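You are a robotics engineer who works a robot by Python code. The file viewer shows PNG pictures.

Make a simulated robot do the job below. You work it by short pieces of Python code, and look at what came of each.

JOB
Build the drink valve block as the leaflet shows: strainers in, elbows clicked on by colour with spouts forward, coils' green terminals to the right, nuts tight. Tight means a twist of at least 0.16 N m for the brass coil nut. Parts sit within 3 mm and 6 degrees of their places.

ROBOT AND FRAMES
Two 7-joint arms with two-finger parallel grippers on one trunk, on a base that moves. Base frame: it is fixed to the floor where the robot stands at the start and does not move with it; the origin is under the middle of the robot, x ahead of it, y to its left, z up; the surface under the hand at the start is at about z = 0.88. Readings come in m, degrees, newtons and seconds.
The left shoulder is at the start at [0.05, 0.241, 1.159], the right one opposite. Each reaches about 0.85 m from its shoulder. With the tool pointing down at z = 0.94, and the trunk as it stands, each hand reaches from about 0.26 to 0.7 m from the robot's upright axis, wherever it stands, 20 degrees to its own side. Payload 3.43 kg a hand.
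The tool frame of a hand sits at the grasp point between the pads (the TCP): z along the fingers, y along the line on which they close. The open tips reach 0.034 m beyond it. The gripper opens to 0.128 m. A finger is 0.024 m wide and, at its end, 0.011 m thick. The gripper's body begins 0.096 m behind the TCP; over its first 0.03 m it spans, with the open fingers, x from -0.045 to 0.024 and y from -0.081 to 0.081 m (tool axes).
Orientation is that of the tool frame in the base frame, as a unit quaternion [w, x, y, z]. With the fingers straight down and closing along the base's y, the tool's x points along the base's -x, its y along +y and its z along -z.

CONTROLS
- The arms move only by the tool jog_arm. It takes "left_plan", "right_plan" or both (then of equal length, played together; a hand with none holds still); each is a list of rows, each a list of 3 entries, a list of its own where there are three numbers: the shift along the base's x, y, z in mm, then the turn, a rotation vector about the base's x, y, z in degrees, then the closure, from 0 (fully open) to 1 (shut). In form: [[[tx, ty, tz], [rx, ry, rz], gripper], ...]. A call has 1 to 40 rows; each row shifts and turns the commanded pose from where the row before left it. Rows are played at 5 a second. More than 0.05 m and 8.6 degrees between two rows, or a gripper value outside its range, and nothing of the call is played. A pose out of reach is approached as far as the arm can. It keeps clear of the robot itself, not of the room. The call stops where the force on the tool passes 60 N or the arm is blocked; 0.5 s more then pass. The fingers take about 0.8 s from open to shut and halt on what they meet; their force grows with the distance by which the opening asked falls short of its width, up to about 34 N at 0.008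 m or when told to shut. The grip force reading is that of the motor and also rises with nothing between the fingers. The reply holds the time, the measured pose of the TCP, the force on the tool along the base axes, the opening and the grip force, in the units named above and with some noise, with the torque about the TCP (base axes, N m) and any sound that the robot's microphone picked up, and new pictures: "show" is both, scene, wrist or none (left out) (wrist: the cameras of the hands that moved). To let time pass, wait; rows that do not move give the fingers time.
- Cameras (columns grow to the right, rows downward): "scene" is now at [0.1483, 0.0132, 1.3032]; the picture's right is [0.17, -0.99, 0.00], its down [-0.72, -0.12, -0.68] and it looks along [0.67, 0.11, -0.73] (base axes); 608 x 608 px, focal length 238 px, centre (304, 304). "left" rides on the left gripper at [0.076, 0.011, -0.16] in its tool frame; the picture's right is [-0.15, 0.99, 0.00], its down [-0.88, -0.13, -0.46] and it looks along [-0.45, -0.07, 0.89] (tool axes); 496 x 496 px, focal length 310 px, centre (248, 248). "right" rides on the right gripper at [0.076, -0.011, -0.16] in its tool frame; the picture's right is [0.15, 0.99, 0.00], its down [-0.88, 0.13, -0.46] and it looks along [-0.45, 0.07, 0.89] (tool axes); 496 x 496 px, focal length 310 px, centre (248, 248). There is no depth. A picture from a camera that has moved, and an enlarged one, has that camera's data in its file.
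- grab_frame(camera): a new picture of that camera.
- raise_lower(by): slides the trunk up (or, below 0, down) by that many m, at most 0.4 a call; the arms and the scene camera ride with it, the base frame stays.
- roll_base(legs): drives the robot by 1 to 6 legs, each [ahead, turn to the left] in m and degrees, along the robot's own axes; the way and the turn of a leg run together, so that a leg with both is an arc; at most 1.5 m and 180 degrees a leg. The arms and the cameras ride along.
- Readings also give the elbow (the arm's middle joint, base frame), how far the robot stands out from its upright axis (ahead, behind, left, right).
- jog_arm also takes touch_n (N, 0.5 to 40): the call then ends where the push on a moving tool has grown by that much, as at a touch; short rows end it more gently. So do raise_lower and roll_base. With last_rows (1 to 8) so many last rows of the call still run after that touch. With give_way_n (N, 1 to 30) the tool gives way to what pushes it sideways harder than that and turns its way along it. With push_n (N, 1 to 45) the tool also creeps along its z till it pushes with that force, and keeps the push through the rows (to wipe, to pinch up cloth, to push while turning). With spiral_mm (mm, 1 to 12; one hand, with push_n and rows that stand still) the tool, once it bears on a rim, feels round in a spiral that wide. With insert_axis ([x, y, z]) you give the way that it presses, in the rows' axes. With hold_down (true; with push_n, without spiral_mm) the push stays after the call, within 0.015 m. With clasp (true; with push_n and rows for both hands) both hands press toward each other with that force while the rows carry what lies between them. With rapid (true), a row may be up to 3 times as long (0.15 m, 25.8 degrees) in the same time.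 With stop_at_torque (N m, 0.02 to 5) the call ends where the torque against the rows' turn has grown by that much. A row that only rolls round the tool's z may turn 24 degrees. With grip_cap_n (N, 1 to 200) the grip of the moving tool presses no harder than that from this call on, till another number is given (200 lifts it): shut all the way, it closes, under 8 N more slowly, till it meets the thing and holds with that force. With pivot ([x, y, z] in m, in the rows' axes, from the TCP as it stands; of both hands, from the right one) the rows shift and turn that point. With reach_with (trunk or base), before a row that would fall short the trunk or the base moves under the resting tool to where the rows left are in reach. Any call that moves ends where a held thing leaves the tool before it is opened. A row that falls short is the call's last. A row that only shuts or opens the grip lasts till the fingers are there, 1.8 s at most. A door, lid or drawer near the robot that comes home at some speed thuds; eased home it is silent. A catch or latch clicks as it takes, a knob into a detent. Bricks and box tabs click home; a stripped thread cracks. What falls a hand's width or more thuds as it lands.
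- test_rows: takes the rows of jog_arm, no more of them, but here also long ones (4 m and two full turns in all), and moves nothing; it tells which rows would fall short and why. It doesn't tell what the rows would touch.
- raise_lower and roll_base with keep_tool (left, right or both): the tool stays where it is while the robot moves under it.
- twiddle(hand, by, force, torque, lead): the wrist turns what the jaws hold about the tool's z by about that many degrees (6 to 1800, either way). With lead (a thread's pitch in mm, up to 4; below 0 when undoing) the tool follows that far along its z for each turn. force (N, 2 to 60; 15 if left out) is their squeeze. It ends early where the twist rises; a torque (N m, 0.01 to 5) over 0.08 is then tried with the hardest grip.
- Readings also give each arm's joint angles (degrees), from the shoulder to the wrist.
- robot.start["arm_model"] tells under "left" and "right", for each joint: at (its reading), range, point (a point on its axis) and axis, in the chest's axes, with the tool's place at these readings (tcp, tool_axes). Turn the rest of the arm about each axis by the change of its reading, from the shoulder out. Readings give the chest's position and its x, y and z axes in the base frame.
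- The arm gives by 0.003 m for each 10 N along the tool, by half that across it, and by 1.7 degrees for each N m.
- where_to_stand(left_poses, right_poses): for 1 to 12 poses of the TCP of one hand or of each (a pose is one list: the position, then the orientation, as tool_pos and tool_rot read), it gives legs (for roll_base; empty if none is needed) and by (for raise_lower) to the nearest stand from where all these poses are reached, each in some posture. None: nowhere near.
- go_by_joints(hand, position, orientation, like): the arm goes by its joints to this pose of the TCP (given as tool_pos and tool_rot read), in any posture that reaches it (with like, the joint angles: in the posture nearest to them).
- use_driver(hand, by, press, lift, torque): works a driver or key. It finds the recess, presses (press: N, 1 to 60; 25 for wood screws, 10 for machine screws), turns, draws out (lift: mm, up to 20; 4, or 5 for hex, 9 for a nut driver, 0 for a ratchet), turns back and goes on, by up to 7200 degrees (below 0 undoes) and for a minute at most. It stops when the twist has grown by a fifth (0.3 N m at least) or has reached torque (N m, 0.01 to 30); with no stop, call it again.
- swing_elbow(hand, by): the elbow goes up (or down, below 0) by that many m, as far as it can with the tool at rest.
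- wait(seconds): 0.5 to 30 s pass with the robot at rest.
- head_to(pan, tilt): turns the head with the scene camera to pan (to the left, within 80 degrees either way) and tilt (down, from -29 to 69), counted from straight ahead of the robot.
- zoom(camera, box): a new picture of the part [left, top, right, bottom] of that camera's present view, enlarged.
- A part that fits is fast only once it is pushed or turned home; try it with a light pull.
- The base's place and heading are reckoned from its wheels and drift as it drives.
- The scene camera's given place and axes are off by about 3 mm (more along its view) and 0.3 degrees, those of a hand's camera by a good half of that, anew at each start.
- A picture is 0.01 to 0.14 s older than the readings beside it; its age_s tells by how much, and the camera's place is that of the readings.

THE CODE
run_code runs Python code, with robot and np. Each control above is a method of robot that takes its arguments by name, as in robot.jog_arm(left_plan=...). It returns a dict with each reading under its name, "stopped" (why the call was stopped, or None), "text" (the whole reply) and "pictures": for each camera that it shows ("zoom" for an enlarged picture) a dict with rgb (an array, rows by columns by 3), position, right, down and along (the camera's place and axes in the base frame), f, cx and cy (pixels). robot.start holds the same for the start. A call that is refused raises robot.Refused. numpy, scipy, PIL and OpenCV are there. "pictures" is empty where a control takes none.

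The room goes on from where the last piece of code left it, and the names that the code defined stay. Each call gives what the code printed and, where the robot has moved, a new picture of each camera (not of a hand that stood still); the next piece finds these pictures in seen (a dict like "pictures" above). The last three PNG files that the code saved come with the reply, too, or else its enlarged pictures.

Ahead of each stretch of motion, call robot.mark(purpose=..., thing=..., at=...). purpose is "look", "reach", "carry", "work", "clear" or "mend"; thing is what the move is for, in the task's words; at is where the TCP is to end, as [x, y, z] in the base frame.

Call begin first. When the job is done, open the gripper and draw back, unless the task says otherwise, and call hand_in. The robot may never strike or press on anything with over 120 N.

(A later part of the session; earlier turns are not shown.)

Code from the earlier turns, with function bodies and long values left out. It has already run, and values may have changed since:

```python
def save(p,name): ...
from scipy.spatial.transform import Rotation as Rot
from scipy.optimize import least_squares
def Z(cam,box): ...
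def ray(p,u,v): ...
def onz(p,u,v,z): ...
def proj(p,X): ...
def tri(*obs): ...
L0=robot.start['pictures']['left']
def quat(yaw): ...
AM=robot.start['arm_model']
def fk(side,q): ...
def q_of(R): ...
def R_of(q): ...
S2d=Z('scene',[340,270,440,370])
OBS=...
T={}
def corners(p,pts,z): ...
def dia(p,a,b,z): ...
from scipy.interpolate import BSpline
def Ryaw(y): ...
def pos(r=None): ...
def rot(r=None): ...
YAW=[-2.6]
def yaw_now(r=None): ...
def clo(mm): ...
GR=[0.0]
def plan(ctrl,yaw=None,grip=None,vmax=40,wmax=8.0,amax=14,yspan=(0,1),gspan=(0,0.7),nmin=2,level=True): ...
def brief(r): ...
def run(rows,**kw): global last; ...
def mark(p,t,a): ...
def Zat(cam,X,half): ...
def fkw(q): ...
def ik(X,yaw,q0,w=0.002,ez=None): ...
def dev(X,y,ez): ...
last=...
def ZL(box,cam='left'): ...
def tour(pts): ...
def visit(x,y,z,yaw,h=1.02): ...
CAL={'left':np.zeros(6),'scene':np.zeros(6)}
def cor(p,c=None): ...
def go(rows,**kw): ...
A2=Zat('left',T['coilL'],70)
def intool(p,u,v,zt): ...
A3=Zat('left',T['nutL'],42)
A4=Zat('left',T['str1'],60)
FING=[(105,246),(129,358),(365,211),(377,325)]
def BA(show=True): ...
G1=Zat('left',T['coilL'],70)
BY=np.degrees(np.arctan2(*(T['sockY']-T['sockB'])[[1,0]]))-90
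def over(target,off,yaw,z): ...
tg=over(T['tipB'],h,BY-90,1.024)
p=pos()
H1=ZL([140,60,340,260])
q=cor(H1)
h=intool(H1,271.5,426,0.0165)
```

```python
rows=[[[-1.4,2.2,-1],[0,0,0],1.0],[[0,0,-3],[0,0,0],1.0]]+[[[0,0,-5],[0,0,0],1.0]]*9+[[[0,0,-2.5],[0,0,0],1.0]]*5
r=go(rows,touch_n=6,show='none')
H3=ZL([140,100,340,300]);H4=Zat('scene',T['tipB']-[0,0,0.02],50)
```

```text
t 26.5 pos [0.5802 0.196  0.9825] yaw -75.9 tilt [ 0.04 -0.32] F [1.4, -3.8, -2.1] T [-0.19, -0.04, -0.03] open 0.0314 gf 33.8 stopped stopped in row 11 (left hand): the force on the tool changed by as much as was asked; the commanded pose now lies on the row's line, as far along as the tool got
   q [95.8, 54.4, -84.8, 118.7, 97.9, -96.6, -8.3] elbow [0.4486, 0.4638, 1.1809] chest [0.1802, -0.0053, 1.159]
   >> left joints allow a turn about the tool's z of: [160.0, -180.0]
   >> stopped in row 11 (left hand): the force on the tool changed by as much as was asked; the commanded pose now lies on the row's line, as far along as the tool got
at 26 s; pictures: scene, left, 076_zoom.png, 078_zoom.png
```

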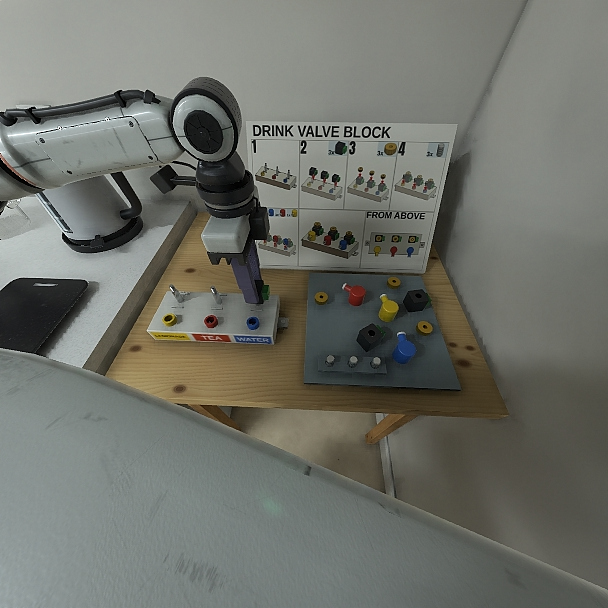

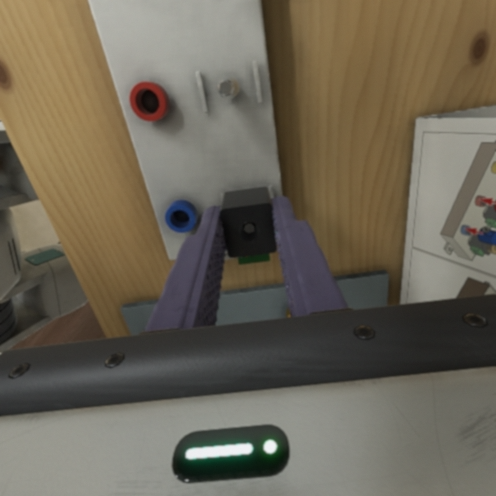

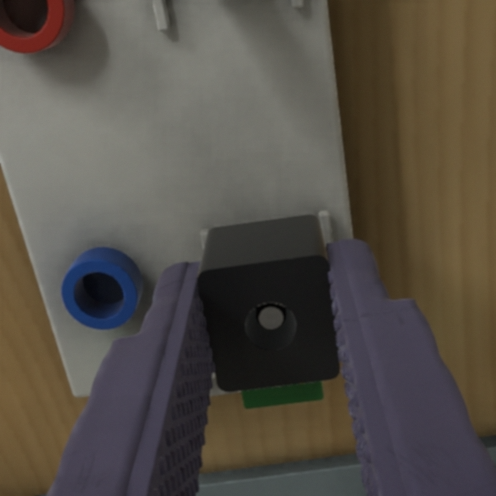

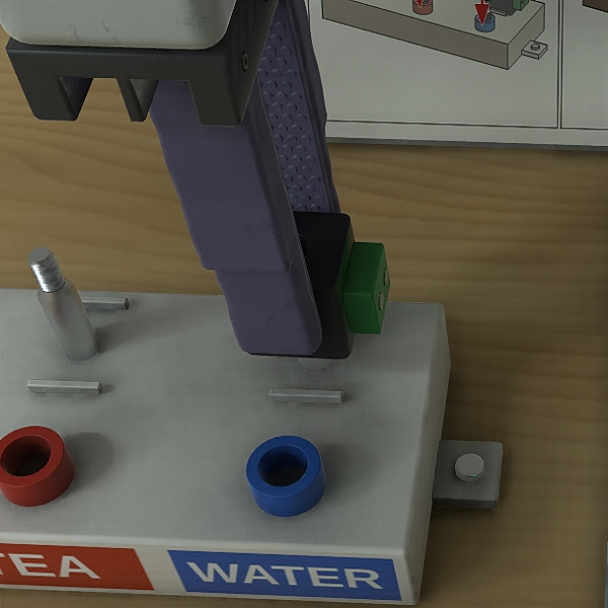

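```python
rows=[[[0.3,-1.0,-3],[0,0,0.3],1.0]]+[[[0,0,-4],[0,0,0],1.0]]*3+[[[0,0,-2],[0,0,0],1.0]]*5
r=go(rows,touch_n=9,show='none')
H3=ZL([140,100,340,300]);H4=Zat('scene',T['tipB']-[0,0,0.02],50)
```

```text
t 28.9 pos [0.5811 0.1951 0.9641] yaw -75.4 tilt [-0.18  0.14] F [-0.3, -1.0, 0.8] T [-0.02, -0.04, 0.03] open 0.0314 gf 33.8 stopped stopped in row 9 (left hand): the force on the tool changed by as much as was asked; the commanded pose now lies on the row's line, as far along as the tool got
   q [93.5, 54.0, -85.9, 119.0, 95.2, -95.2, -7.4] elbow [0.4522, 0.4645, 1.1723] chest [0.1798, -0.0051, 1.159]
   >> left joints allow a turn about the tool's z of: [160.0, -180.0]
   >> stopped in row 9 (left hand): the force on the tool changed by as much as was asked; the commanded pose now lies on the row's line, as far along as the tool got
at 29 s; pictures: scene, left, 082_zoom.png, 084_zoom.png
```

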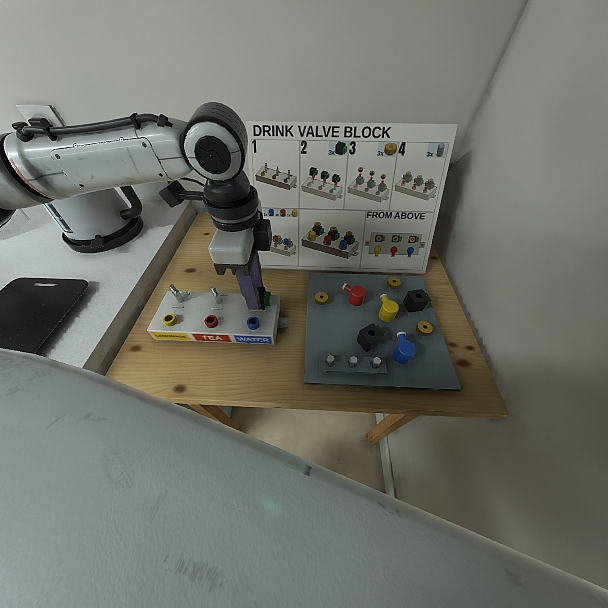

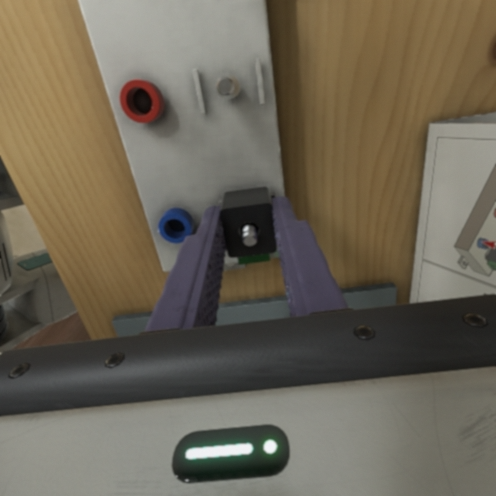

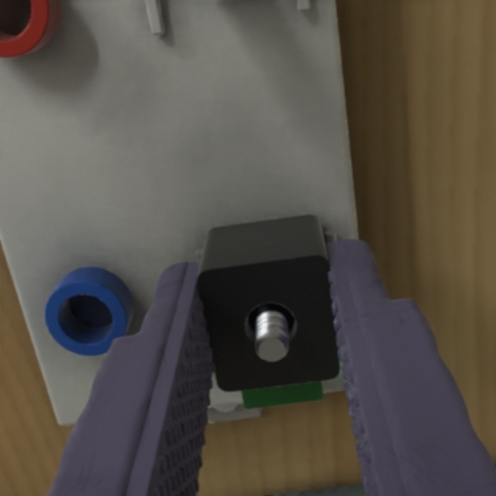

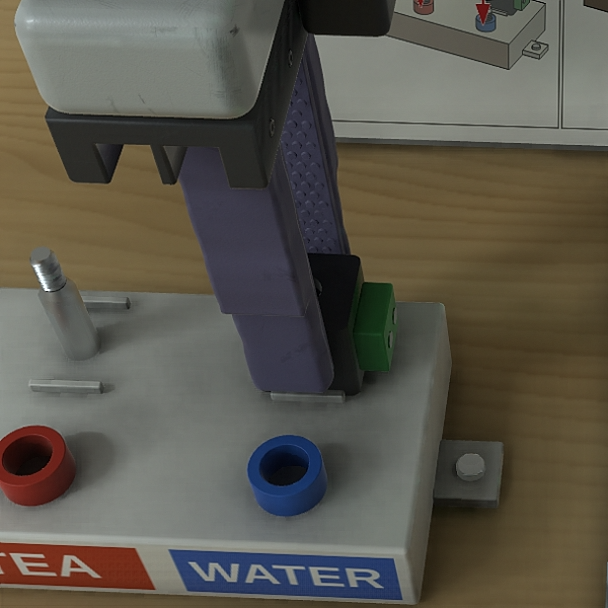

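```python
q=cor(H3)
for k,uv in {'sockB':(86,319),'tipB':(272,349)}.items():
    print(k,onz(q,*uv,T[k][2])*1000,(onz(q,*uv,T[k][2])-T[k])*1000);OBS[k].append((H3,*uv))
CMD={'p':np.array([0.5807,0.196,0.9641]),'R':Rot.from_matrix(rot()),'y':yaw_now()}
def plan(ctrl,yaw=None,grip=None,vmax=40,wmax=8.0,amax=14,yspan=(0,1),gspan=(0,0.7),nmin=2,start=None):
    st=start or CMD
    p0=st['p'];y0=st['y'];y1=y0 if yaw is None else yaw;g0=st.get('g',GR[0]);g1=g0 if grip is None else grip
    C=np.array([p0]+[np.array(c,float) for c in ctrl]);k=min(2,len(C)-1)
    kn=np.r_[np.zeros(k),np.linspace(0,1,len(C)-k+1),np.ones(k)]
    u=np.linspace(0,1,801);Pp=BSpline(kn,C,k)(u)*1000
    s=np.r_[0,np.cumsum(np.linalg.norm(np.diff(Pp,axis=0),axis=1))];f=s/s[-1] if s[-1]>1e-6 else u
    Y=y0+(y1-y0)*np.clip((f-yspan[0])/(yspan[1]-yspan[0]),0,1)
    c=np.r_[0,np.cumsum(np.maximum(np.diff(s)/vmax,np.abs(np.diff(Y))/wmax)+1e-9)]
    ramp=vmax/amax;n=nmin
    while True:
        t=np.arange(n)+0.5;w=np.minimum(1,np.minimum(t,n-t)/ramp)
        if w.sum()>=c[-1]: break
        n+=1
    cc=np.r_[0,np.cumsum(w)]/w.sum()*c[-1]
    PP=np.stack([np.interp(cc,c,Pp[:,i]) for i in range(3)],1);YY=np.interp(cc,c,Y)
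    tilt=(st['R']*Rot.from_matrix(Ryaw(y0)).inv()).as_rotvec() if 'R' in st else np.zeros(3)
    Rs=[Rot.from_rotvec(tilt*(1-i/n))*Rot.from_matrix(Ryaw(YY[i])) for i in range(n+1)]
    rows=[]
    for i in range(n):
        a=np.clip(((i+1)/n-gspan[0])/(gspan[1]-gspan[0]),0,1)
        rows.append([[float(v) for v in PP[i+1]-PP[i]],[float(v) for v in (Rs[i+1]*Rs[i].inv()).as_rotvec(degrees=True)],float(g0+(g1-g0)*a)])
    return rows
def run(rows,**kw):
    global last
    kw.setdefault('show','none')
    r=robot.jog_arm(left_plan=rows,**kw);last=r
    for x in rows:
        CMD['p']=CMD['p']+np.array(x[0])/1000;CMD['R']=Rot.from_rotvec(x[1],degrees=True)*CMD['R'];CMD['y']+=x[1][2]
    YAW[0]=CMD['y'];GR[0]=rows[-1][2]
    if r['stopped'] or 'push_n' in kw: CMD['p'][2]=pos()[2]
    if 'spiral_mm' in kw or 'give_way_n' in kw: CMD['p']=pos()
    brief(r);print('   meas-cmd',np.round((pos()-CMD['p'])*1000,1));return r
O=[0,0,0]
mark('clear','coil',[0.581,0.195,1.02])
run([[O,O,clo(47)]])
tg=np.r_[T['coilM'][:2],0.975];p=CMD['p']
mark('reach','coil',[*tg[:2],0.937])
go(plan([[p[0],p[1],0.99],[p[0],p[1],1.025],[tg[0],tg[1],1.02],tg],yaw=-41.7,yspan=(0.2,0.9)))
A5=Zat('left',T['coilM'],70);A6=ZL([120,60,320,260]);F2=Zat('scene',T['tipB']-[0,0,0.02],50)
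```

```text
sockB [530.3604 182.6001 927.0691] [-0.5035  1.3546  0.    ]
tipB [580.5342 195.5702 962.0963] [-0.3658  1.2216  0.    ]
t 29.6 pos [0.5807 0.1969 0.9628] yaw -75.4 tilt [-0.18  0.14] F [0.7, -0.2, 0.7] T [0.03, 0.01, -0.01] open 0.0471 gf 0.0 stopped None
   q [93.5, 54.1, -85.9, 119.1, 95.2, -95.2, -7.5] elbow [0.4496, 0.4644, 1.1735] chest [0.1799, -0.0049, 1.159]
   >> left_mean force: [0.16, -0.51, -0.32]
   >> right_mean force: [0.26, 0.19, 0.21]
   >> left joints allow a turn about the tool's z of: [160.0, -180.0]
   meas-cmd [ 0.   0.9 -1.3]
t 32.3 pos [ 0.5708 -0.0323  0.9741] yaw -41.7 tilt [-0.28  0.23] F [0.3, 0.1, 0.4] T [0.03, 0.0, 0.02] open 0.0471 gf 0.1 stopped None
   q [98.1, 12.0, -89.6, 98.3, 98.5, -91.2, 47.4] elbow [0.544, 0.2682, 1.2046] chest [0.1793, -0.0039, 1.1593]
   >> left joints allow a turn about the tool's z of: [220.0, -160.0]
   meas-cmd [-3.4  2.2 -0.9]
at 32 s; pictures: scene, left, 090_zoom.png, 091_zoom.png, 093_zoom.png
```

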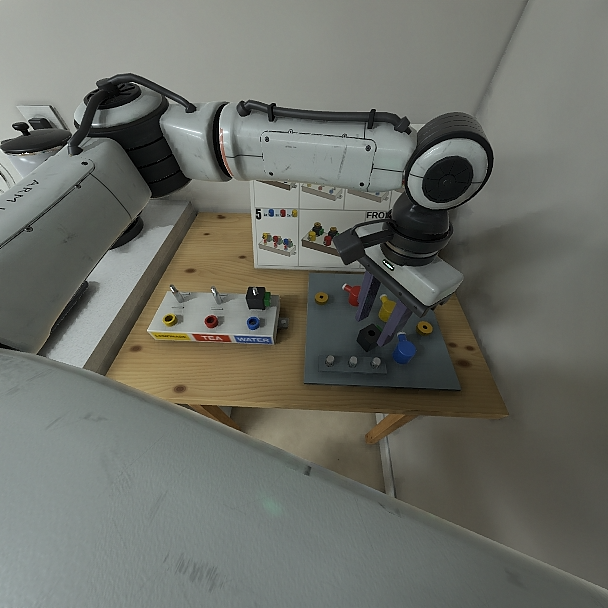

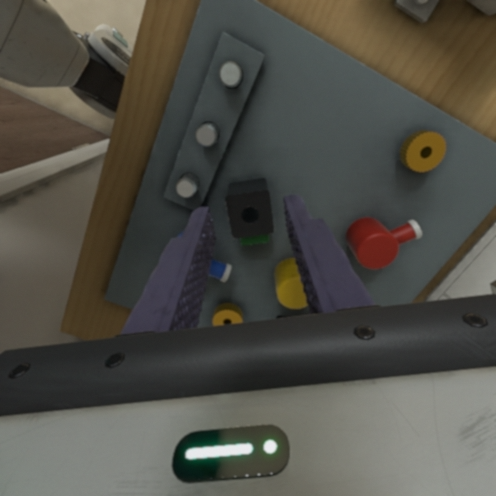

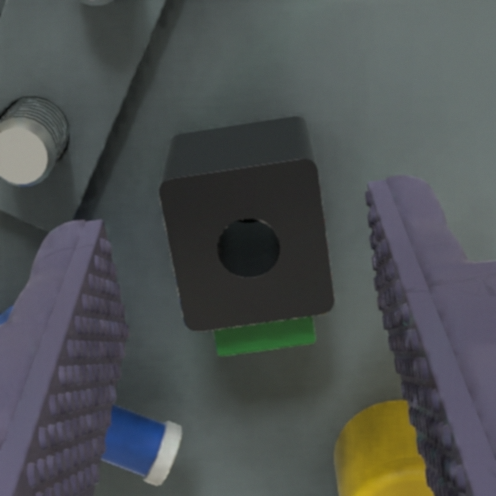

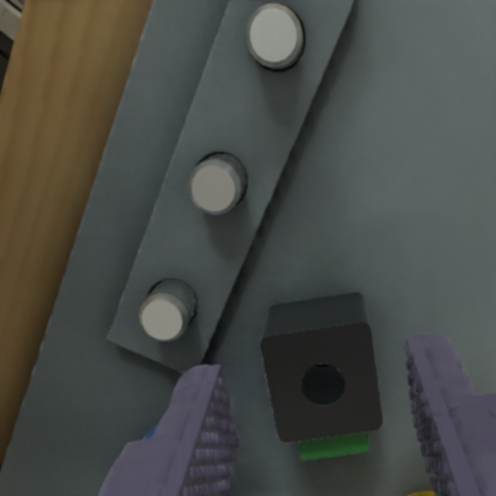

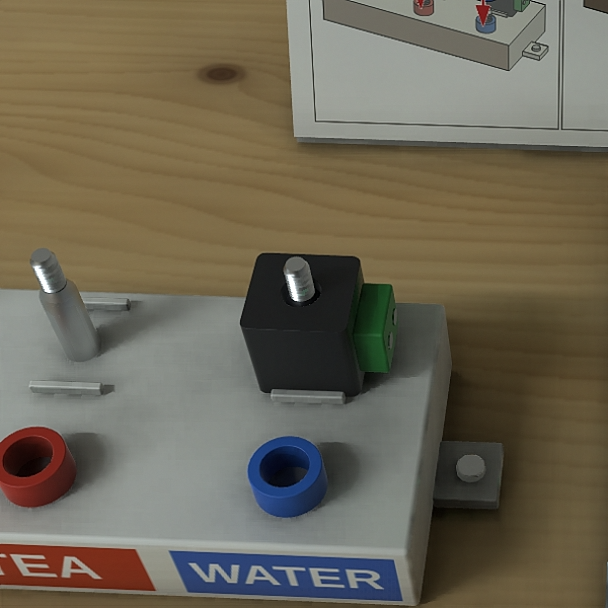

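```python
for nm in ('A1','B1','B2','A2','A3','G1','H1','H3','A5','A6'):
    z=globals()[nm];M=np.stack([z['right'],z['down'],z['along']],1)
    print(nm,z['R'].T@(z['position']-z['tcp'])*1000,Rot.from_matrix(z['R'].T@M).as_rotvec(degrees=True))
M=np.stack([L0['right'],L0['down'],L0['along']],1);R_=np.array(AM['left']['tool_axes']).T
print(R_.T@(L0['position']-np.array(robot.start['left_tool_pos']))*1000,Rot.from_matrix(R_.T@M).as_rotvec(degrees=True))
for i in range(3):
    g=robot.grab_frame(camera='left');print(g['taken'],g['pictures']['left']['position'])
```

```text
A1 [  75.0969   11.3594 -158.1513] [-20.1431 -23.3375  96.6271]
B1 [  76.8879   11.4261 -160.3298] [-20.039  -23.3124  96.3781]
B2 [  76.8879   11.4261 -160.3298] [-20.039  -23.3124  96.3781]
A2 [  77.0964   11.4279 -160.3996] [-20.0303 -23.317   96.5458]
A3 [  77.0964   11.4279 -160.3996] [-20.0303 -23.317   96.5458]
G1 [  75.7768   12.0215 -158.3458] [-20.0271 -23.1574  96.309 ]
H1 [  76.0672   11.7582 -158.8593] [-20.0339 -23.2426  96.245 ]
H3 [  77.9663    9.7058 -159.0781] [-20.1904 -23.1086  96.4919]
A5 [  75.3773   10.9894 -159.33  ] [-19.9967 -23.2301  96.3166]
A6 [  75.3773   10.9894 -159.33  ] [-19.9967 -23.2301  96.3166]
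[  76.383    10.3917 -159.4087] [-20.1257 -23.1762  96.3404]
 [0.5226 0.0254 1.1339]
 [0.5226 0.0254 1.1339]
 [0.5226 0.0254 1.1339]
at 32 s; pictures: none, as the robot has not moved
```

```python
import time
MT=Rot.from_rotvec([-20.08,-23.21,96.37],degrees=True).as_matrix();CT=np.array([76.3,11.0,-159.6])/1000
def fix(z):
    M=np.stack([z['right'],z['down'],z['along']],1);z['R']=M@MT.T;z['tcp']=np.array(z['position'])-z['R']@CT;return z
for nm in ('A1','B1','B2','B3','A2','A3','A4','G1','H1','H3','A5','A6'): fix(globals()[nm])
def ZL(box,cam='left'):
    z=Z(cam,box);z['cam']=cam
    return fix(z) if cam=='left' else z
def Zat(cam,X,half):
    p=robot.grab_frame(camera=cam)['pictures'][cam];u,v=proj(p,X);W=p['rgb'].shape[1]
    u=min(max(u,half),W-half);v=min(max(v,half),W-half)
    return ZL([round(u-half),round(v-half),round(u-half)+2*half,round(v-half)+2*half],cam)
OBS['coilM'].append((A5,248.5,247.5));OBS['str1'].append((A6,274,35));OBS['str2'].append((A6,212,188));OBS['str3'].append((A6,162,320))
BA()
print('held coil 1',intool(G1,256,243,0.0165),intool(H1,271.5,426,0.0165),'tcp seated',H3['tcp'])
print('tcp now',A5['tcp'],pos(),CMD['p'])
print('coil',onz(cor(A5),248.5,247.5,T['coilM'][2]),intool(A5,248.5,247.5,A5['tcp'][2]-T['coilM'][2]))
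corners(cor(A5),[(159,181),(317,157),(335,311),(186,332)],T['coilM'][2])
```

```text
sockY [490.4 336.6 924.1] [0.47, 0.11, 0.92]
sockR [510.6 258.9 924.6] [0.21, 0.28, 0.58, 0.54]
sockB [530.5 181.3 925.3] [0.15, 0.62, 1.0, 0.72, 0.86]
tipY [541.3 350.5 958.4] [0.03, 0.03]
tipR [560.6 272.  959.9] [0.03, 1.12, 1.07, 0.7]
tipB [580.9 194.6 960.1] [0.28, 0.85, 1.13, 0.4]
cBL [554.7 393.7 912.4] [0.12, 0.12]
cFL [459.8 369.  912.3] [0.18, 0.18]
cBR [617.1 163.2 911.1] [0.23, 0.23]
cFR [520.8 137.8 912.6] [0.36, 0.36]
nutL [645.4  76.8 903.1] [0.11, 0.24, 0.11]
nutR [ 631.8 -135.8  903.6] [0.01, 0.01]
coilL [557.5  49.4 920.9] [0.03, 0.22, 0.4, 0.48]
coilM [574.9 -35.5 921.3] [0.12, 0.2, 0.1]
coilR [ 693.4 -116.2  921.2] [0.07, 0.07]
str1 [507.6  25.4 912.7] [0.17, 0.22, 0.93, 0.28]
str2 [517.7 -13.6 912.6] [0.18, 0.28, 0.37]
str3 [527.9 -52.7 913. ] [0.04, 0.24, 0.2]
elY [647.9 -64.1 920.7] [0.55, 0.67]
elB [562.4 -98.6 920.4] [0.56, 0.68]
cal {'left': array([-0.1587, -0.1378,  0.7934, -0.0313,  0.0129, -0.0075]), 'scene': array([-1.1176, -0.705 , -1.0474, -0.1418,  0.1815,  0.0224])} fing [-0.5937  0.6962]
held coil 1 [-1.699   0.2526 16.5   ] [-1.8478  0.3665 16.5   ] tcp seated [0.5797 0.1965 0.9636]
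tcp now [ 0.5713 -0.033   0.9738] [ 0.5708 -0.0323  0.9741] [ 0.5742 -0.0345  0.975 ]
coil [ 0.5748 -0.0354  0.9213] [-4.6284  0.6254 52.5213]
c [ 0.575  -0.0353  0.9213] len [31.6661 33.4923 31.8569 33.4695] ang [  48.8636  -41.7645 -131.1821  137.9083]
at 32 s; pictures: none, as the robot has not moved
```

```python
def tcpc():
    time.sleep(0.3);z=dict(robot.grab_frame(camera='left')['pictures']['left']);return fix(z)['tcp']
def rel(X): return CMD['p']+np.array(X)-tcpc()
print(A2['tcp'],G1['tcp'],H1['tcp'])
tg=rel([0.5748,-0.0354,0.937])
go(plan([tg+[0,0,0.02],tg],yaw=-41.5,vmax=16,amax=8))
run([[O,O,1.0]])
G2=Zat('left',T['coilM'],70);print(G2['tcp'])
```

```text
[0.5559 0.0489 0.9804] [0.5568 0.0515 0.9378] [0.5812 0.1937 1.0186]
t 33.6 pos [ 0.576  -0.0351  0.9382] yaw -41.7 tilt [-0.39  0.27] F [-0.2, 0.4, 0.2] T [-0.01, 0.01, 0.02] open 0.0471 gf 0.1 stopped None
   q [94.5, 11.3, -92.2, 97.4, 94.6, -88.4, 46.9] elbow [0.5514, 0.2602, 1.1829] chest [0.1793, -0.0039, 1.1593]
   >> left joints allow a turn about the tool's z of: [220.0, -120.0]
   meas-cmd [-1.7  1.9 -0. ]
t 34.7 pos [ 0.5763 -0.0356  0.9382] yaw -41.6 tilt [0.01 0.36] F [-0.2, 0.0, 0.0] T [-0.02, -0.04, 0.01] open 0.0312 gf 34.0 stopped None
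   q [94.6, 11.2, -92.3, 97.6, 94.2, -88.3, 47.3] elbow [0.5519, 0.2609, 1.1823] chest [0.1793, -0.0039, 1.1593]
   >> left_mean force: [0.16, -0.09, 0.01]
   >> right_mean force: [-0.09, -0.07, -0.02]
   >> left joints allow a turn about the tool's z of: [220.0, -120.0]
   meas-cmd [-1.4  1.4 -0. ]
[ 0.5764 -0.0353  0.937 ]
at 35 s; pictures: scene, left, 103_zoom.png
```

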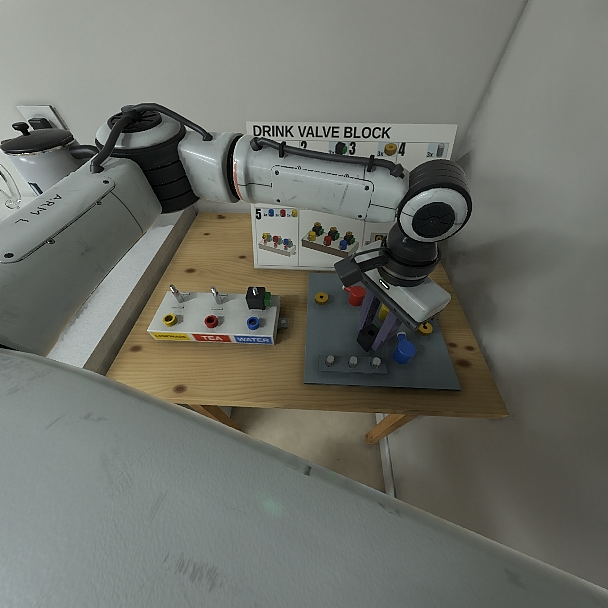

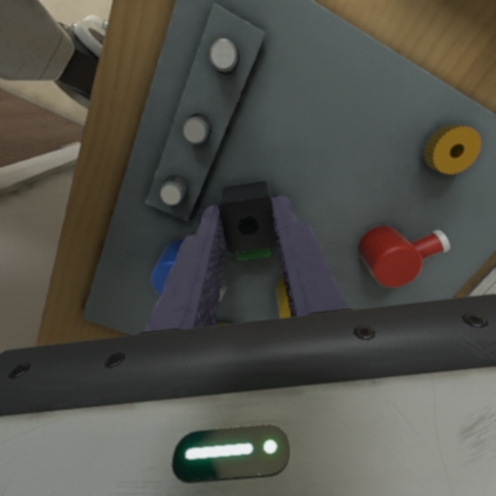

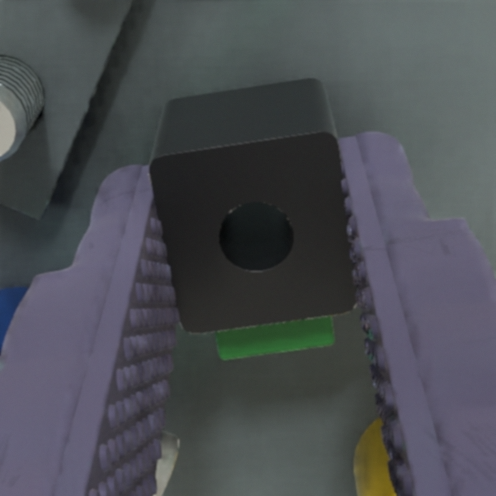

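```python
h=intool(G2,257,236,0.0157);print('hole in tool',h)
BY=14.45;nn=np.array([np.cos(np.radians(BY)),np.sin(np.radians(BY)),0]);tt=np.array([-nn[1],nn[0],0])
STEM={'B':np.array([0.5806,0.1947,0.96])};STEM['R']=STEM['B']+0.08*tt;STEM['Y']=STEM['B']+0.16*tt
SOCK={k:np.array([*(v-0.0518*nn)[:2],0.9248]) for k,v in STEM.items()};print(STEM,SOCK)
tg=over(STEM['R'],h,BY-90,1.02)
mark('carry','coil',[*tg[:2],0.963])
p=CMD['p']
go(plan([[p[0],p[1],1.04],[tg[0],tg[1]-0.06,1.04],[tg[0],tg[1],1.04],tg],yaw=BY-90,yspan=(0.15,0.85),vmax=38,amax=11))
print(tcpc())
H5=ZL([140,60,340,260])
```

```text
hole in tool [ 2.6673  0.4302 15.7   ]
{'B': array([0.5806, 0.1947, 0.96  ]), 'R': array([0.5606, 0.2722, 0.96  ]), 'Y': array([0.5407, 0.3496, 0.96  ])} {'B': array([0.5304, 0.1818, 0.9248]), 'R': array([0.5105, 0.2592, 0.9248]), 'Y': array([0.4905, 0.3367, 0.9248])}
t 38.0 pos [0.5608 0.2702 1.0179] yaw -75.8 tilt [0.05 0.25] F [0.9, 0.5, -1.3] T [0.0, -0.01, -0.03] open 0.0312 gf 34.0 stopped None
   q [97.1, 67.2, -78.5, 121.1, 101.7, -104.0, -17.3] elbow [0.3915, 0.5054, 1.1773] chest [0.1794, -0.0039, 1.1588]
   >> left joints allow a turn about the tool's z of: [150.0, -190.0]
   meas-cmd [-0.1  0.7 -2.1]
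[0.5608 0.2707 1.0173]
at 38 s; pictures: scene, left, 108_zoom.png
```

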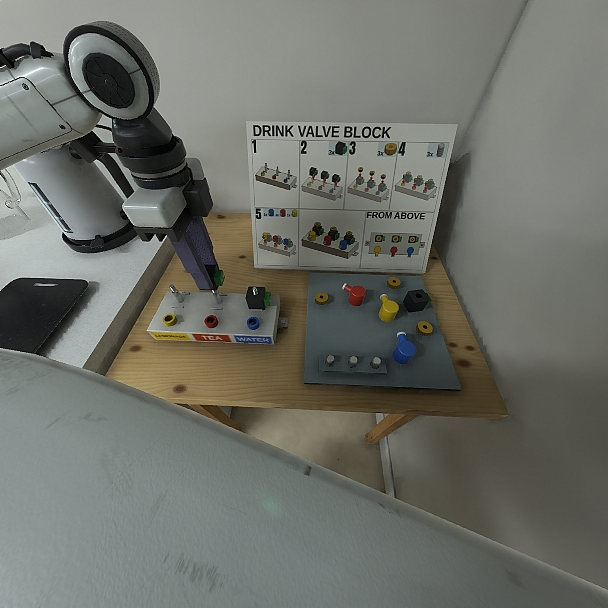

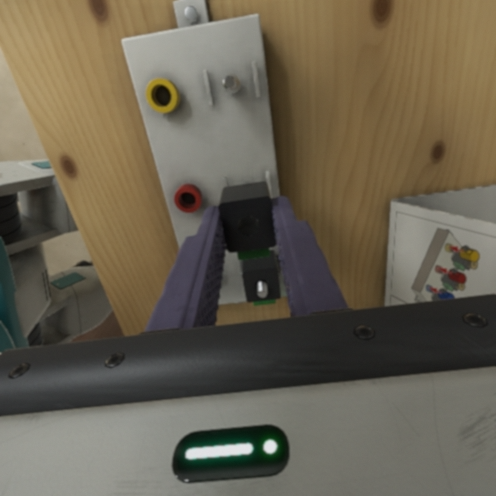

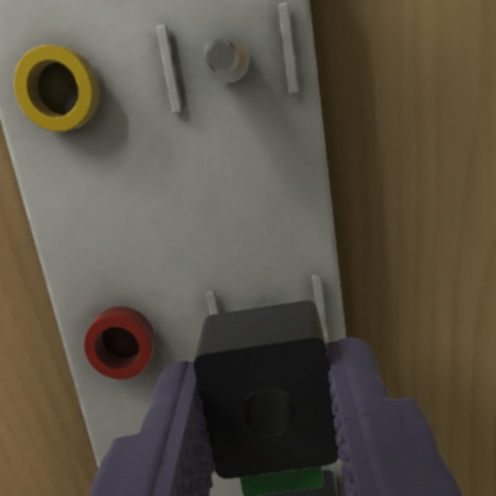

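```python
q=cor(H5);E=[]
for X,uv,k in [(SOCK['R'],(113.5,347),'sockR'),(SOCK['Y'],(52,87.5),'sockY'),(STEM['Y'],(218,54),'tipY')]:
    e=onz(q,*uv,X[2])-X;print(e*1000);E.append(e);OBS[k].append((H5,*uv))
h=intool(H5,268,412,0.0157);print(h)
cb=H5['tcp']+H5['R']@np.array([h[0],h[1],40])/1000
d=(STEM['R']+np.mean(E,0)-cb)*1000;print('corr',d)
assert np.hypot(*d[:2])<3
rows=[[[d[0],d[1],-3],O,1.0]]+[[[0,0,-5],O,1.0]]*9+[[[0,0,-3],O,1.0]]*5
r=go(rows,touch_n=9)
print(tcpc())
H6=ZL([140,100,340,300]);H4=Zat('scene',STEM['R']-[0,0,0.02],50)
```

```text
[-1.4824 -0.2299  0.    ]
[-0.6047 -0.1212  0.    ]
[-0.9456  0.2058  0.    ]
[ 2.3647  0.1075 15.7   ]
corr [ -0.6438  -1.0429 -17.3061]
t 41.5 pos [0.56   0.2694 0.9633] yaw -75.6 tilt [0.53 0.31] F [2.3, 0.9, 0.9] T [0.04, -0.02, -0.02] open 0.0312 gf 34.0 stopped stopped in row 15 (left hand): the force on the tool changed by as much as was asked; the commanded pose now lies on the row's line, as far along as the tool got
   q [92.4, 68.9, -84.1, 124.2, 94.7, -96.2, -17.4] elbow [0.3862, 0.5099, 1.1663] chest [0.1802, -0.0041, 1.159]
   >> left joints allow a turn about the tool's z of: [150.0, -190.0]
   >> stopped in row 15 (left hand): the force on the tool changed by as much as was asked; the commanded pose now lies on the row's line, as far along as the tool got
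   meas-cmd [-0.2  1.   0. ]
[0.56   0.27   0.9633]
at 42 s; pictures: scene, left, 113_zoom.png, 115_zoom.png
```

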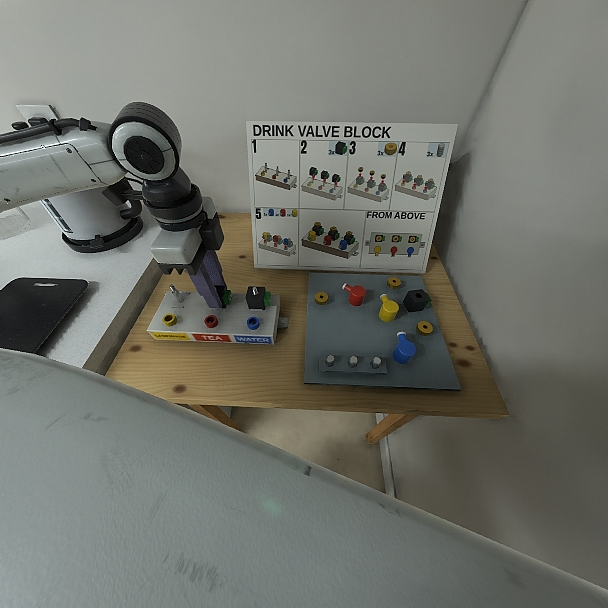

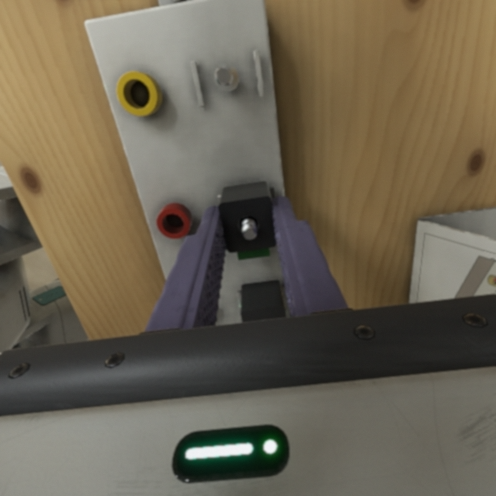

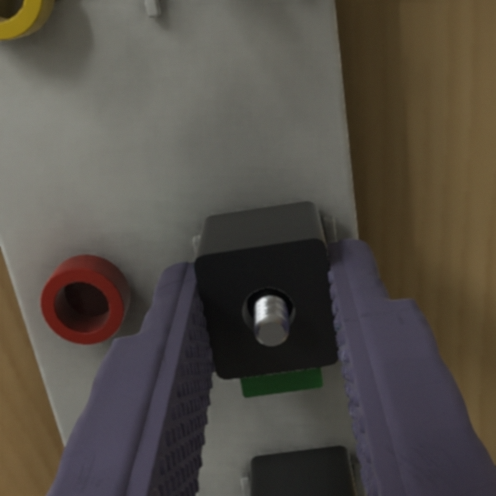

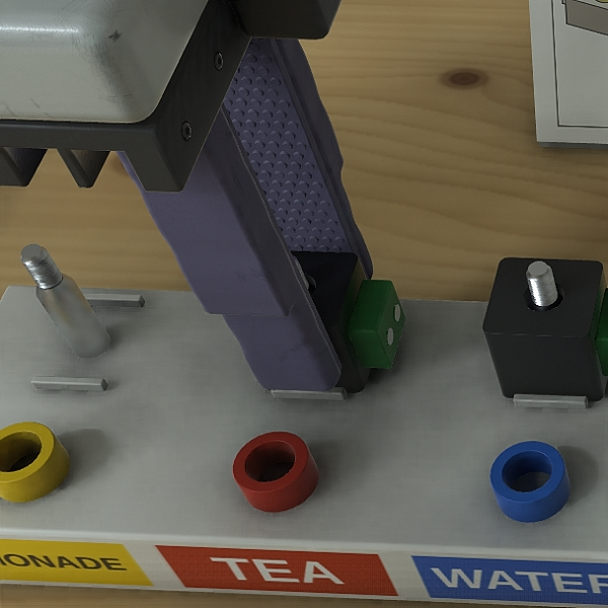

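```python
OBS['sockR'].append((H6,82,306));OBS['tipR'].append((H6,272,333))
mark('clear','coil',[*CMD['p'][:2],1.02])
run([[O,O,clo(47)]])
tg=np.array([0.6935,-0.1165,0.975]);p=CMD['p']
mark('reach','coil',[*tg[:2],0.937])
go(plan([[p[0],p[1],0.99],[p[0],p[1],1.03],[tg[0],tg[1],1.025],tg],yaw=-63.7,yspan=(0.2,0.9),vmax=45,amax=12))
print(tcpc())
A7=Zat('left',T['coilR'],70);A8=Zat('left',[0.735,-0.068,0.903],45)
```

```text
t 42.4 pos [0.5575 0.2692 0.9638] yaw -75.5 tilt [-0.02  0.16] F [-0.5, -0.7, -0.7] T [0.02, 0.02, 0.0] open 0.0473 gf 0.0 stopped None
   q [92.3, 68.9, -84.1, 124.1, 95.1, -96.3, -17.3] elbow [0.3862, 0.5099, 1.1663] chest [0.18, -0.0042, 1.1591]
   >> left_mean force: [1.81, 0.67, -0.37]
   >> right_mean force: [0.13, 0.11, -0.32]
   >> left joints allow a turn about the tool's z of: [150.0, -190.0]
   meas-cmd [-2.7  0.8  0.5]
t 45.6 pos [ 0.6916 -0.1152  0.9768] yaw -63.9 tilt [0.08 0.35] F [-0.7, -0.2, -0.1] T [0.02, -0.03, -0.01] open 0.0473 gf 0.0 stopped None
   q [94.3, -11.7, -85.5, 47.9, 90.5, -95.8, -1.5] elbow [0.5357, 0.1398, 1.1806] chest [0.1797, -0.0041, 1.1587]
   >> left joints allow a turn about the tool's z of: [170.0, -170.0]
   meas-cmd [-1.9  1.3  1.8]
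[ 0.6924 -0.1151  0.9753]
at 46 s; pictures: scene, left, 122_zoom.png, 124_zoom.png
```

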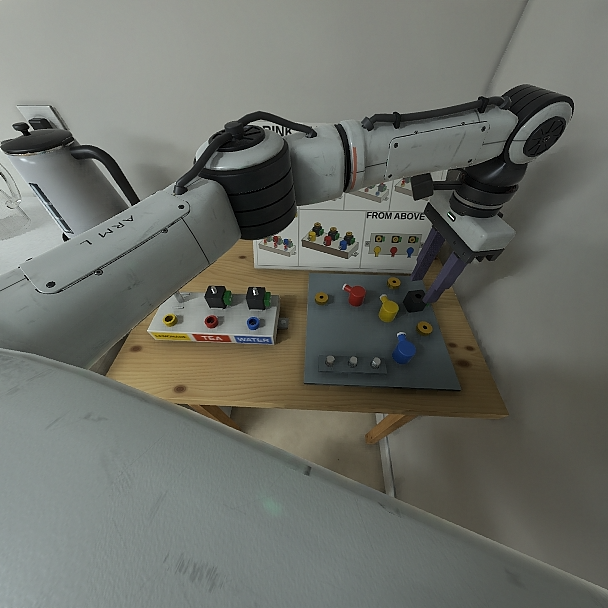

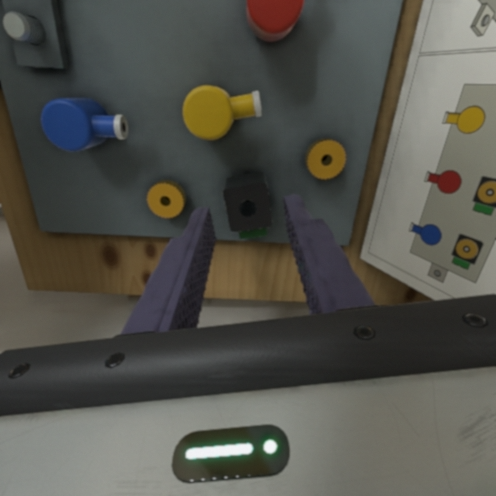

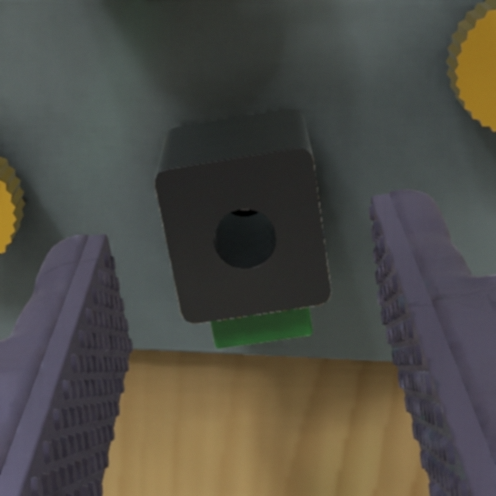

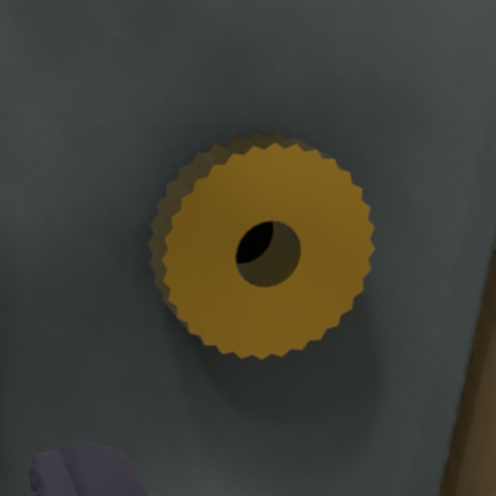

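```python
A9=Zat('left',T['nutR'],45);A10=ZL([30,30,270,270])
OBS['coilR'].append((A7,245,238));OBS['nutF']=[(S2d,330,69.5),(A8,268.5,254)]
c=onz(cor(A7),245,238,0.9213);print(c)
corners(cor(A7),[(154,173),(314,147),(331,302),(182,324)],0.9213)
tg=rel([c[0],c[1],0.937])
go(plan([tg+[0,0,0.02],tg],yaw=-64,vmax=16,amax=8))
run([[O,O,1.0]])
print(tcpc())
G3=Zat('left',T['coilR'],70)
```

```text
[ 0.6922 -0.1148  0.9213]
c [ 0.6923 -0.115   0.9213] len [32.0368 33.2511 31.803  33.0965] ang [  27.0814  -64.4925 -153.1871  115.9056]
t 46.9 pos [ 0.6915 -0.1158  0.9382] yaw -63.9 tilt [0.12 0.19] F [-0.1, 0.8, 0.5] T [0.01, -0.01, -0.03] open 0.0473 gf 0.0 stopped None
   q [91.9, -10.9, -89.6, 49.6, 91.2, -91.4, -0.7] elbow [0.5381, 0.1438, 1.1683] chest [0.1795, -0.0044, 1.1562]
   >> left joints allow a turn about the tool's z of: [170.0, -170.0]
   meas-cmd [-1.8  0.4  1.5]
t 47.9 pos [ 0.6908 -0.1149  0.9381] yaw -64.0 tilt [0.12 0.19] F [0.0, 0.5, -0.8] T [0.01, 0.03, 0.04] open 0.0315 gf 34.1 stopped None
   q [91.9, -10.9, -89.5, 49.8, 91.2, -91.4, -0.6] elbow [0.5381, 0.1438, 1.1683] chest [0.1795, -0.0044, 1.1562]
   >> left_mean force: [-0.06, 0.13, 0.29]
   >> right_mean force: [0.0, 0.05, 0.13]
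   >> left joints allow a turn about the tool's z of: [170.0, -170.0]
   meas-cmd [-2.5  1.3  1.4]
[ 0.6915 -0.1158  0.9391]
at 48 s; pictures: scene, left, 127_zoom.png, 128_zoom.png, 135_zoom.png
```

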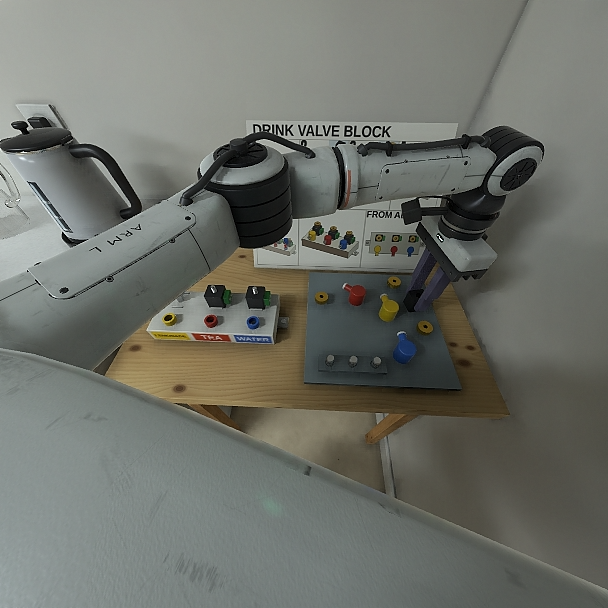

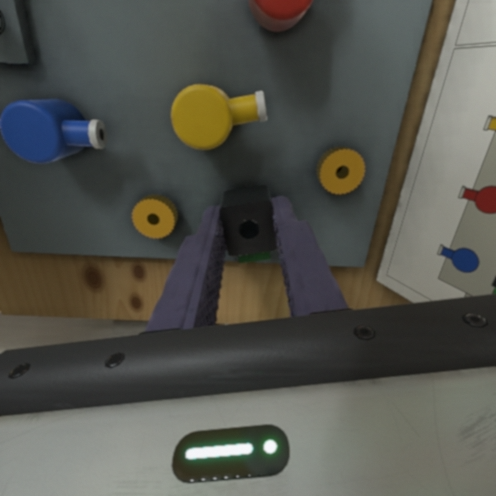

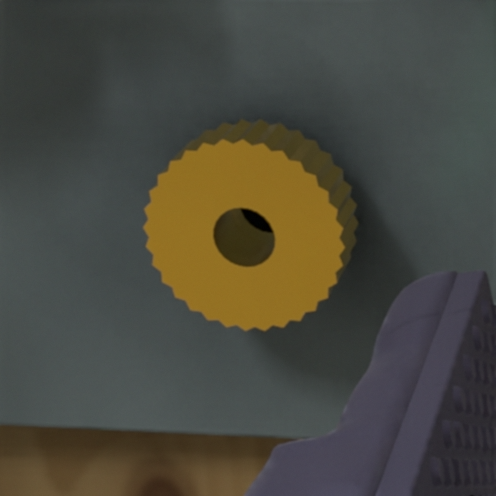

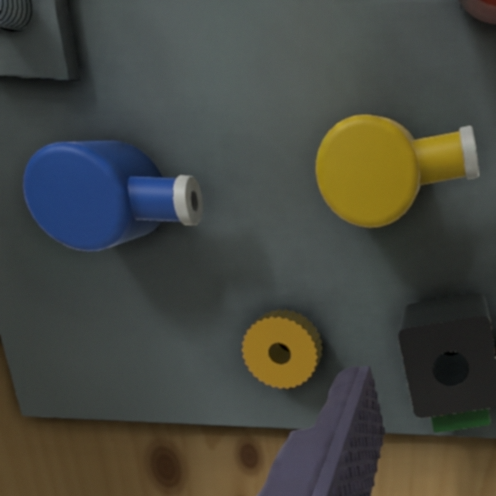

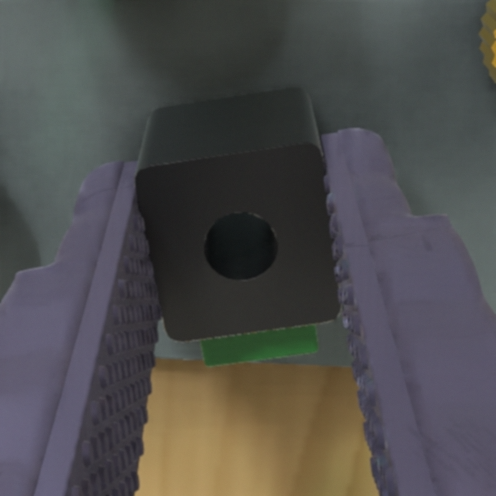

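```python
OBS['nutR'].append((A9,244,237))
h=intool(G3,241,246,0.017);print('hole in tool',h)
for k in 'RY': STEM[k][0]-=0.0008;SOCK[k][0]-=0.0008
tg=over(STEM['Y'],h,BY-90,1.021)-np.array([-0.0003,0.0012,0])
mark('carry','coil',[*tg[:2],0.964])
p=CMD['p']
rows=plan([[p[0],p[1],0.97],[p[0],p[1],1.045],[tg[0]+0.02,tg[1]-0.06,1.04],[tg[0],tg[1],1.04],tg],yaw=BY-90,yspan=(0.15,0.85),vmax=44,amax=11)
print(len(rows),robot.test_rows(left_plan=rows+[[[0,0,-58],O,1],[[0,0,60],O,1],[[190,-415,0],O,1],[[0,0,-95],O,1]])['text'])
go(rows)
print(tcpc())
H7=ZL([140,60,340,260])
```

```text
hole in tool [-0.4466  0.2766 17.    ]
18 every row is in reach
t 51.9 pos [0.5357 0.3485 1.0211] yaw -75.6 tilt [-0.06  0.48] F [-0.6, 0.0, -1.0] T [0.0, 0.0, -0.01] open 0.0315 gf 33.6 stopped None
   q [99.1, 81.7, -79.6, 122.2, 101.3, -105.9, -30.9] elbow [0.3186, 0.5358, 1.1704] chest [0.18, -0.0037, 1.1585]
   >> left joints allow a turn about the tool's z of: [140.0, -200.0]
   meas-cmd [-4.1 -0.3  0.1]
[0.5365 0.3477 1.0201]
at 52 s; pictures: scene, left, 141_zoom.png
```

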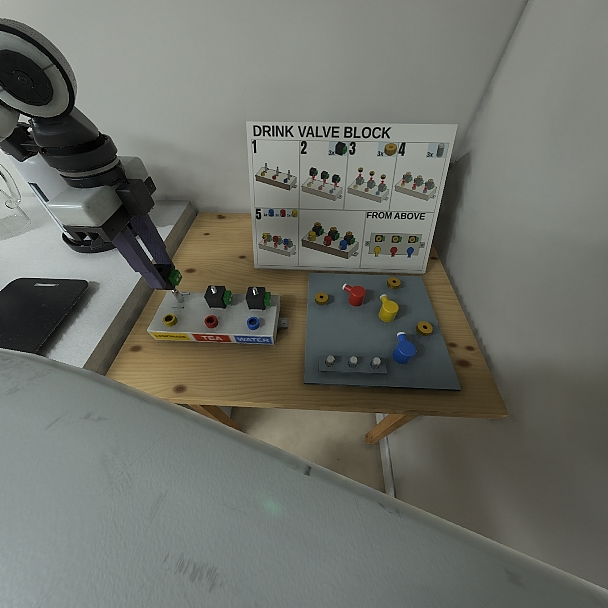

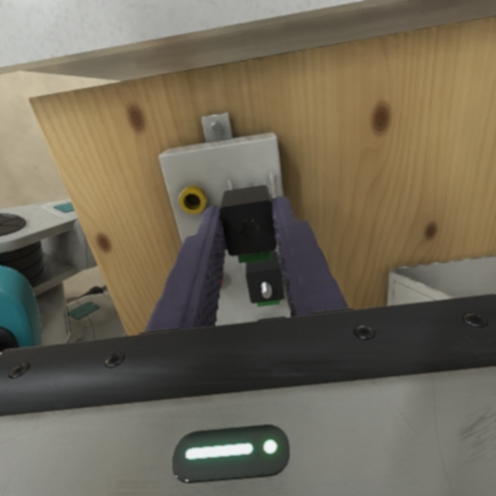

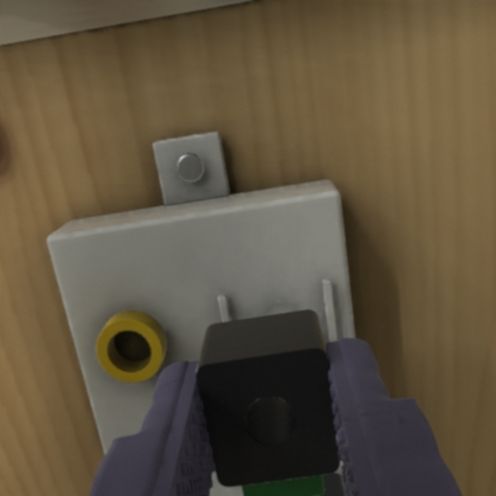

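```python
q=cor(H7)
e=onz(q,126,353,SOCK['Y'][2])-SOCK['Y'];print(e*1000);OBS['sockY'].append((H7,126,353))
h=intool(H7,269.5,422,0.017);print(h)
cb=H7['tcp']+H7['R']@np.array([h[0],h[1],40])/1000
d=(STEM['Y']+e+[0.0004,0,0]-cb)*1000;print('corr',d)
assert np.hypot(*d[:2])<5
rows=[[[d[0]*0.9,d[1]*0.9,-3],O,1.0]]+[[[0,0,-5],O,1.0]]*9+[[[0,0,-3],O,1.0]]*5
r=go(rows,touch_n=10)
print(tcpc())
H8=ZL([140,100,340,300]);H4=Zat('scene',STEM['Y']-[0,0,0.02],50)
```

```text
[-0.9906 -2.7977  0.    ]
[-0.917   0.0038 17.    ]
corr [  2.5361  -0.2956 -20.1093]
t 55.7 pos [0.5388 0.3489 0.9642] yaw -75.6 tilt [0.23 0.11] F [0.2, -0.8, 1.2] T [0.0, 0.03, -0.02] open 0.0315 gf 34.2 stopped stopped in row 15 (left hand): the force on the tool changed by as much as was asked; the commanded pose now lies on the row's line, as far along as the tool got
   q [91.7, 83.8, -83.2, 124.1, 94.7, -96.9, -32.3] elbow [0.3093, 0.5385, 1.1616] chest [0.1798, -0.0038, 1.1584]
   >> left joints allow a turn about the tool's z of: [140.0, -200.0]
   >> stopped in row 15 (left hand): the force on the tool changed by as much as was asked; the commanded pose now lies on the row's line, as far along as the tool got
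   meas-cmd [-3.3  0.4  0. ]
[0.5397 0.3491 0.9639]
at 56 s; pictures: scene, left, 146_zoom.png, 148_zoom.png
```

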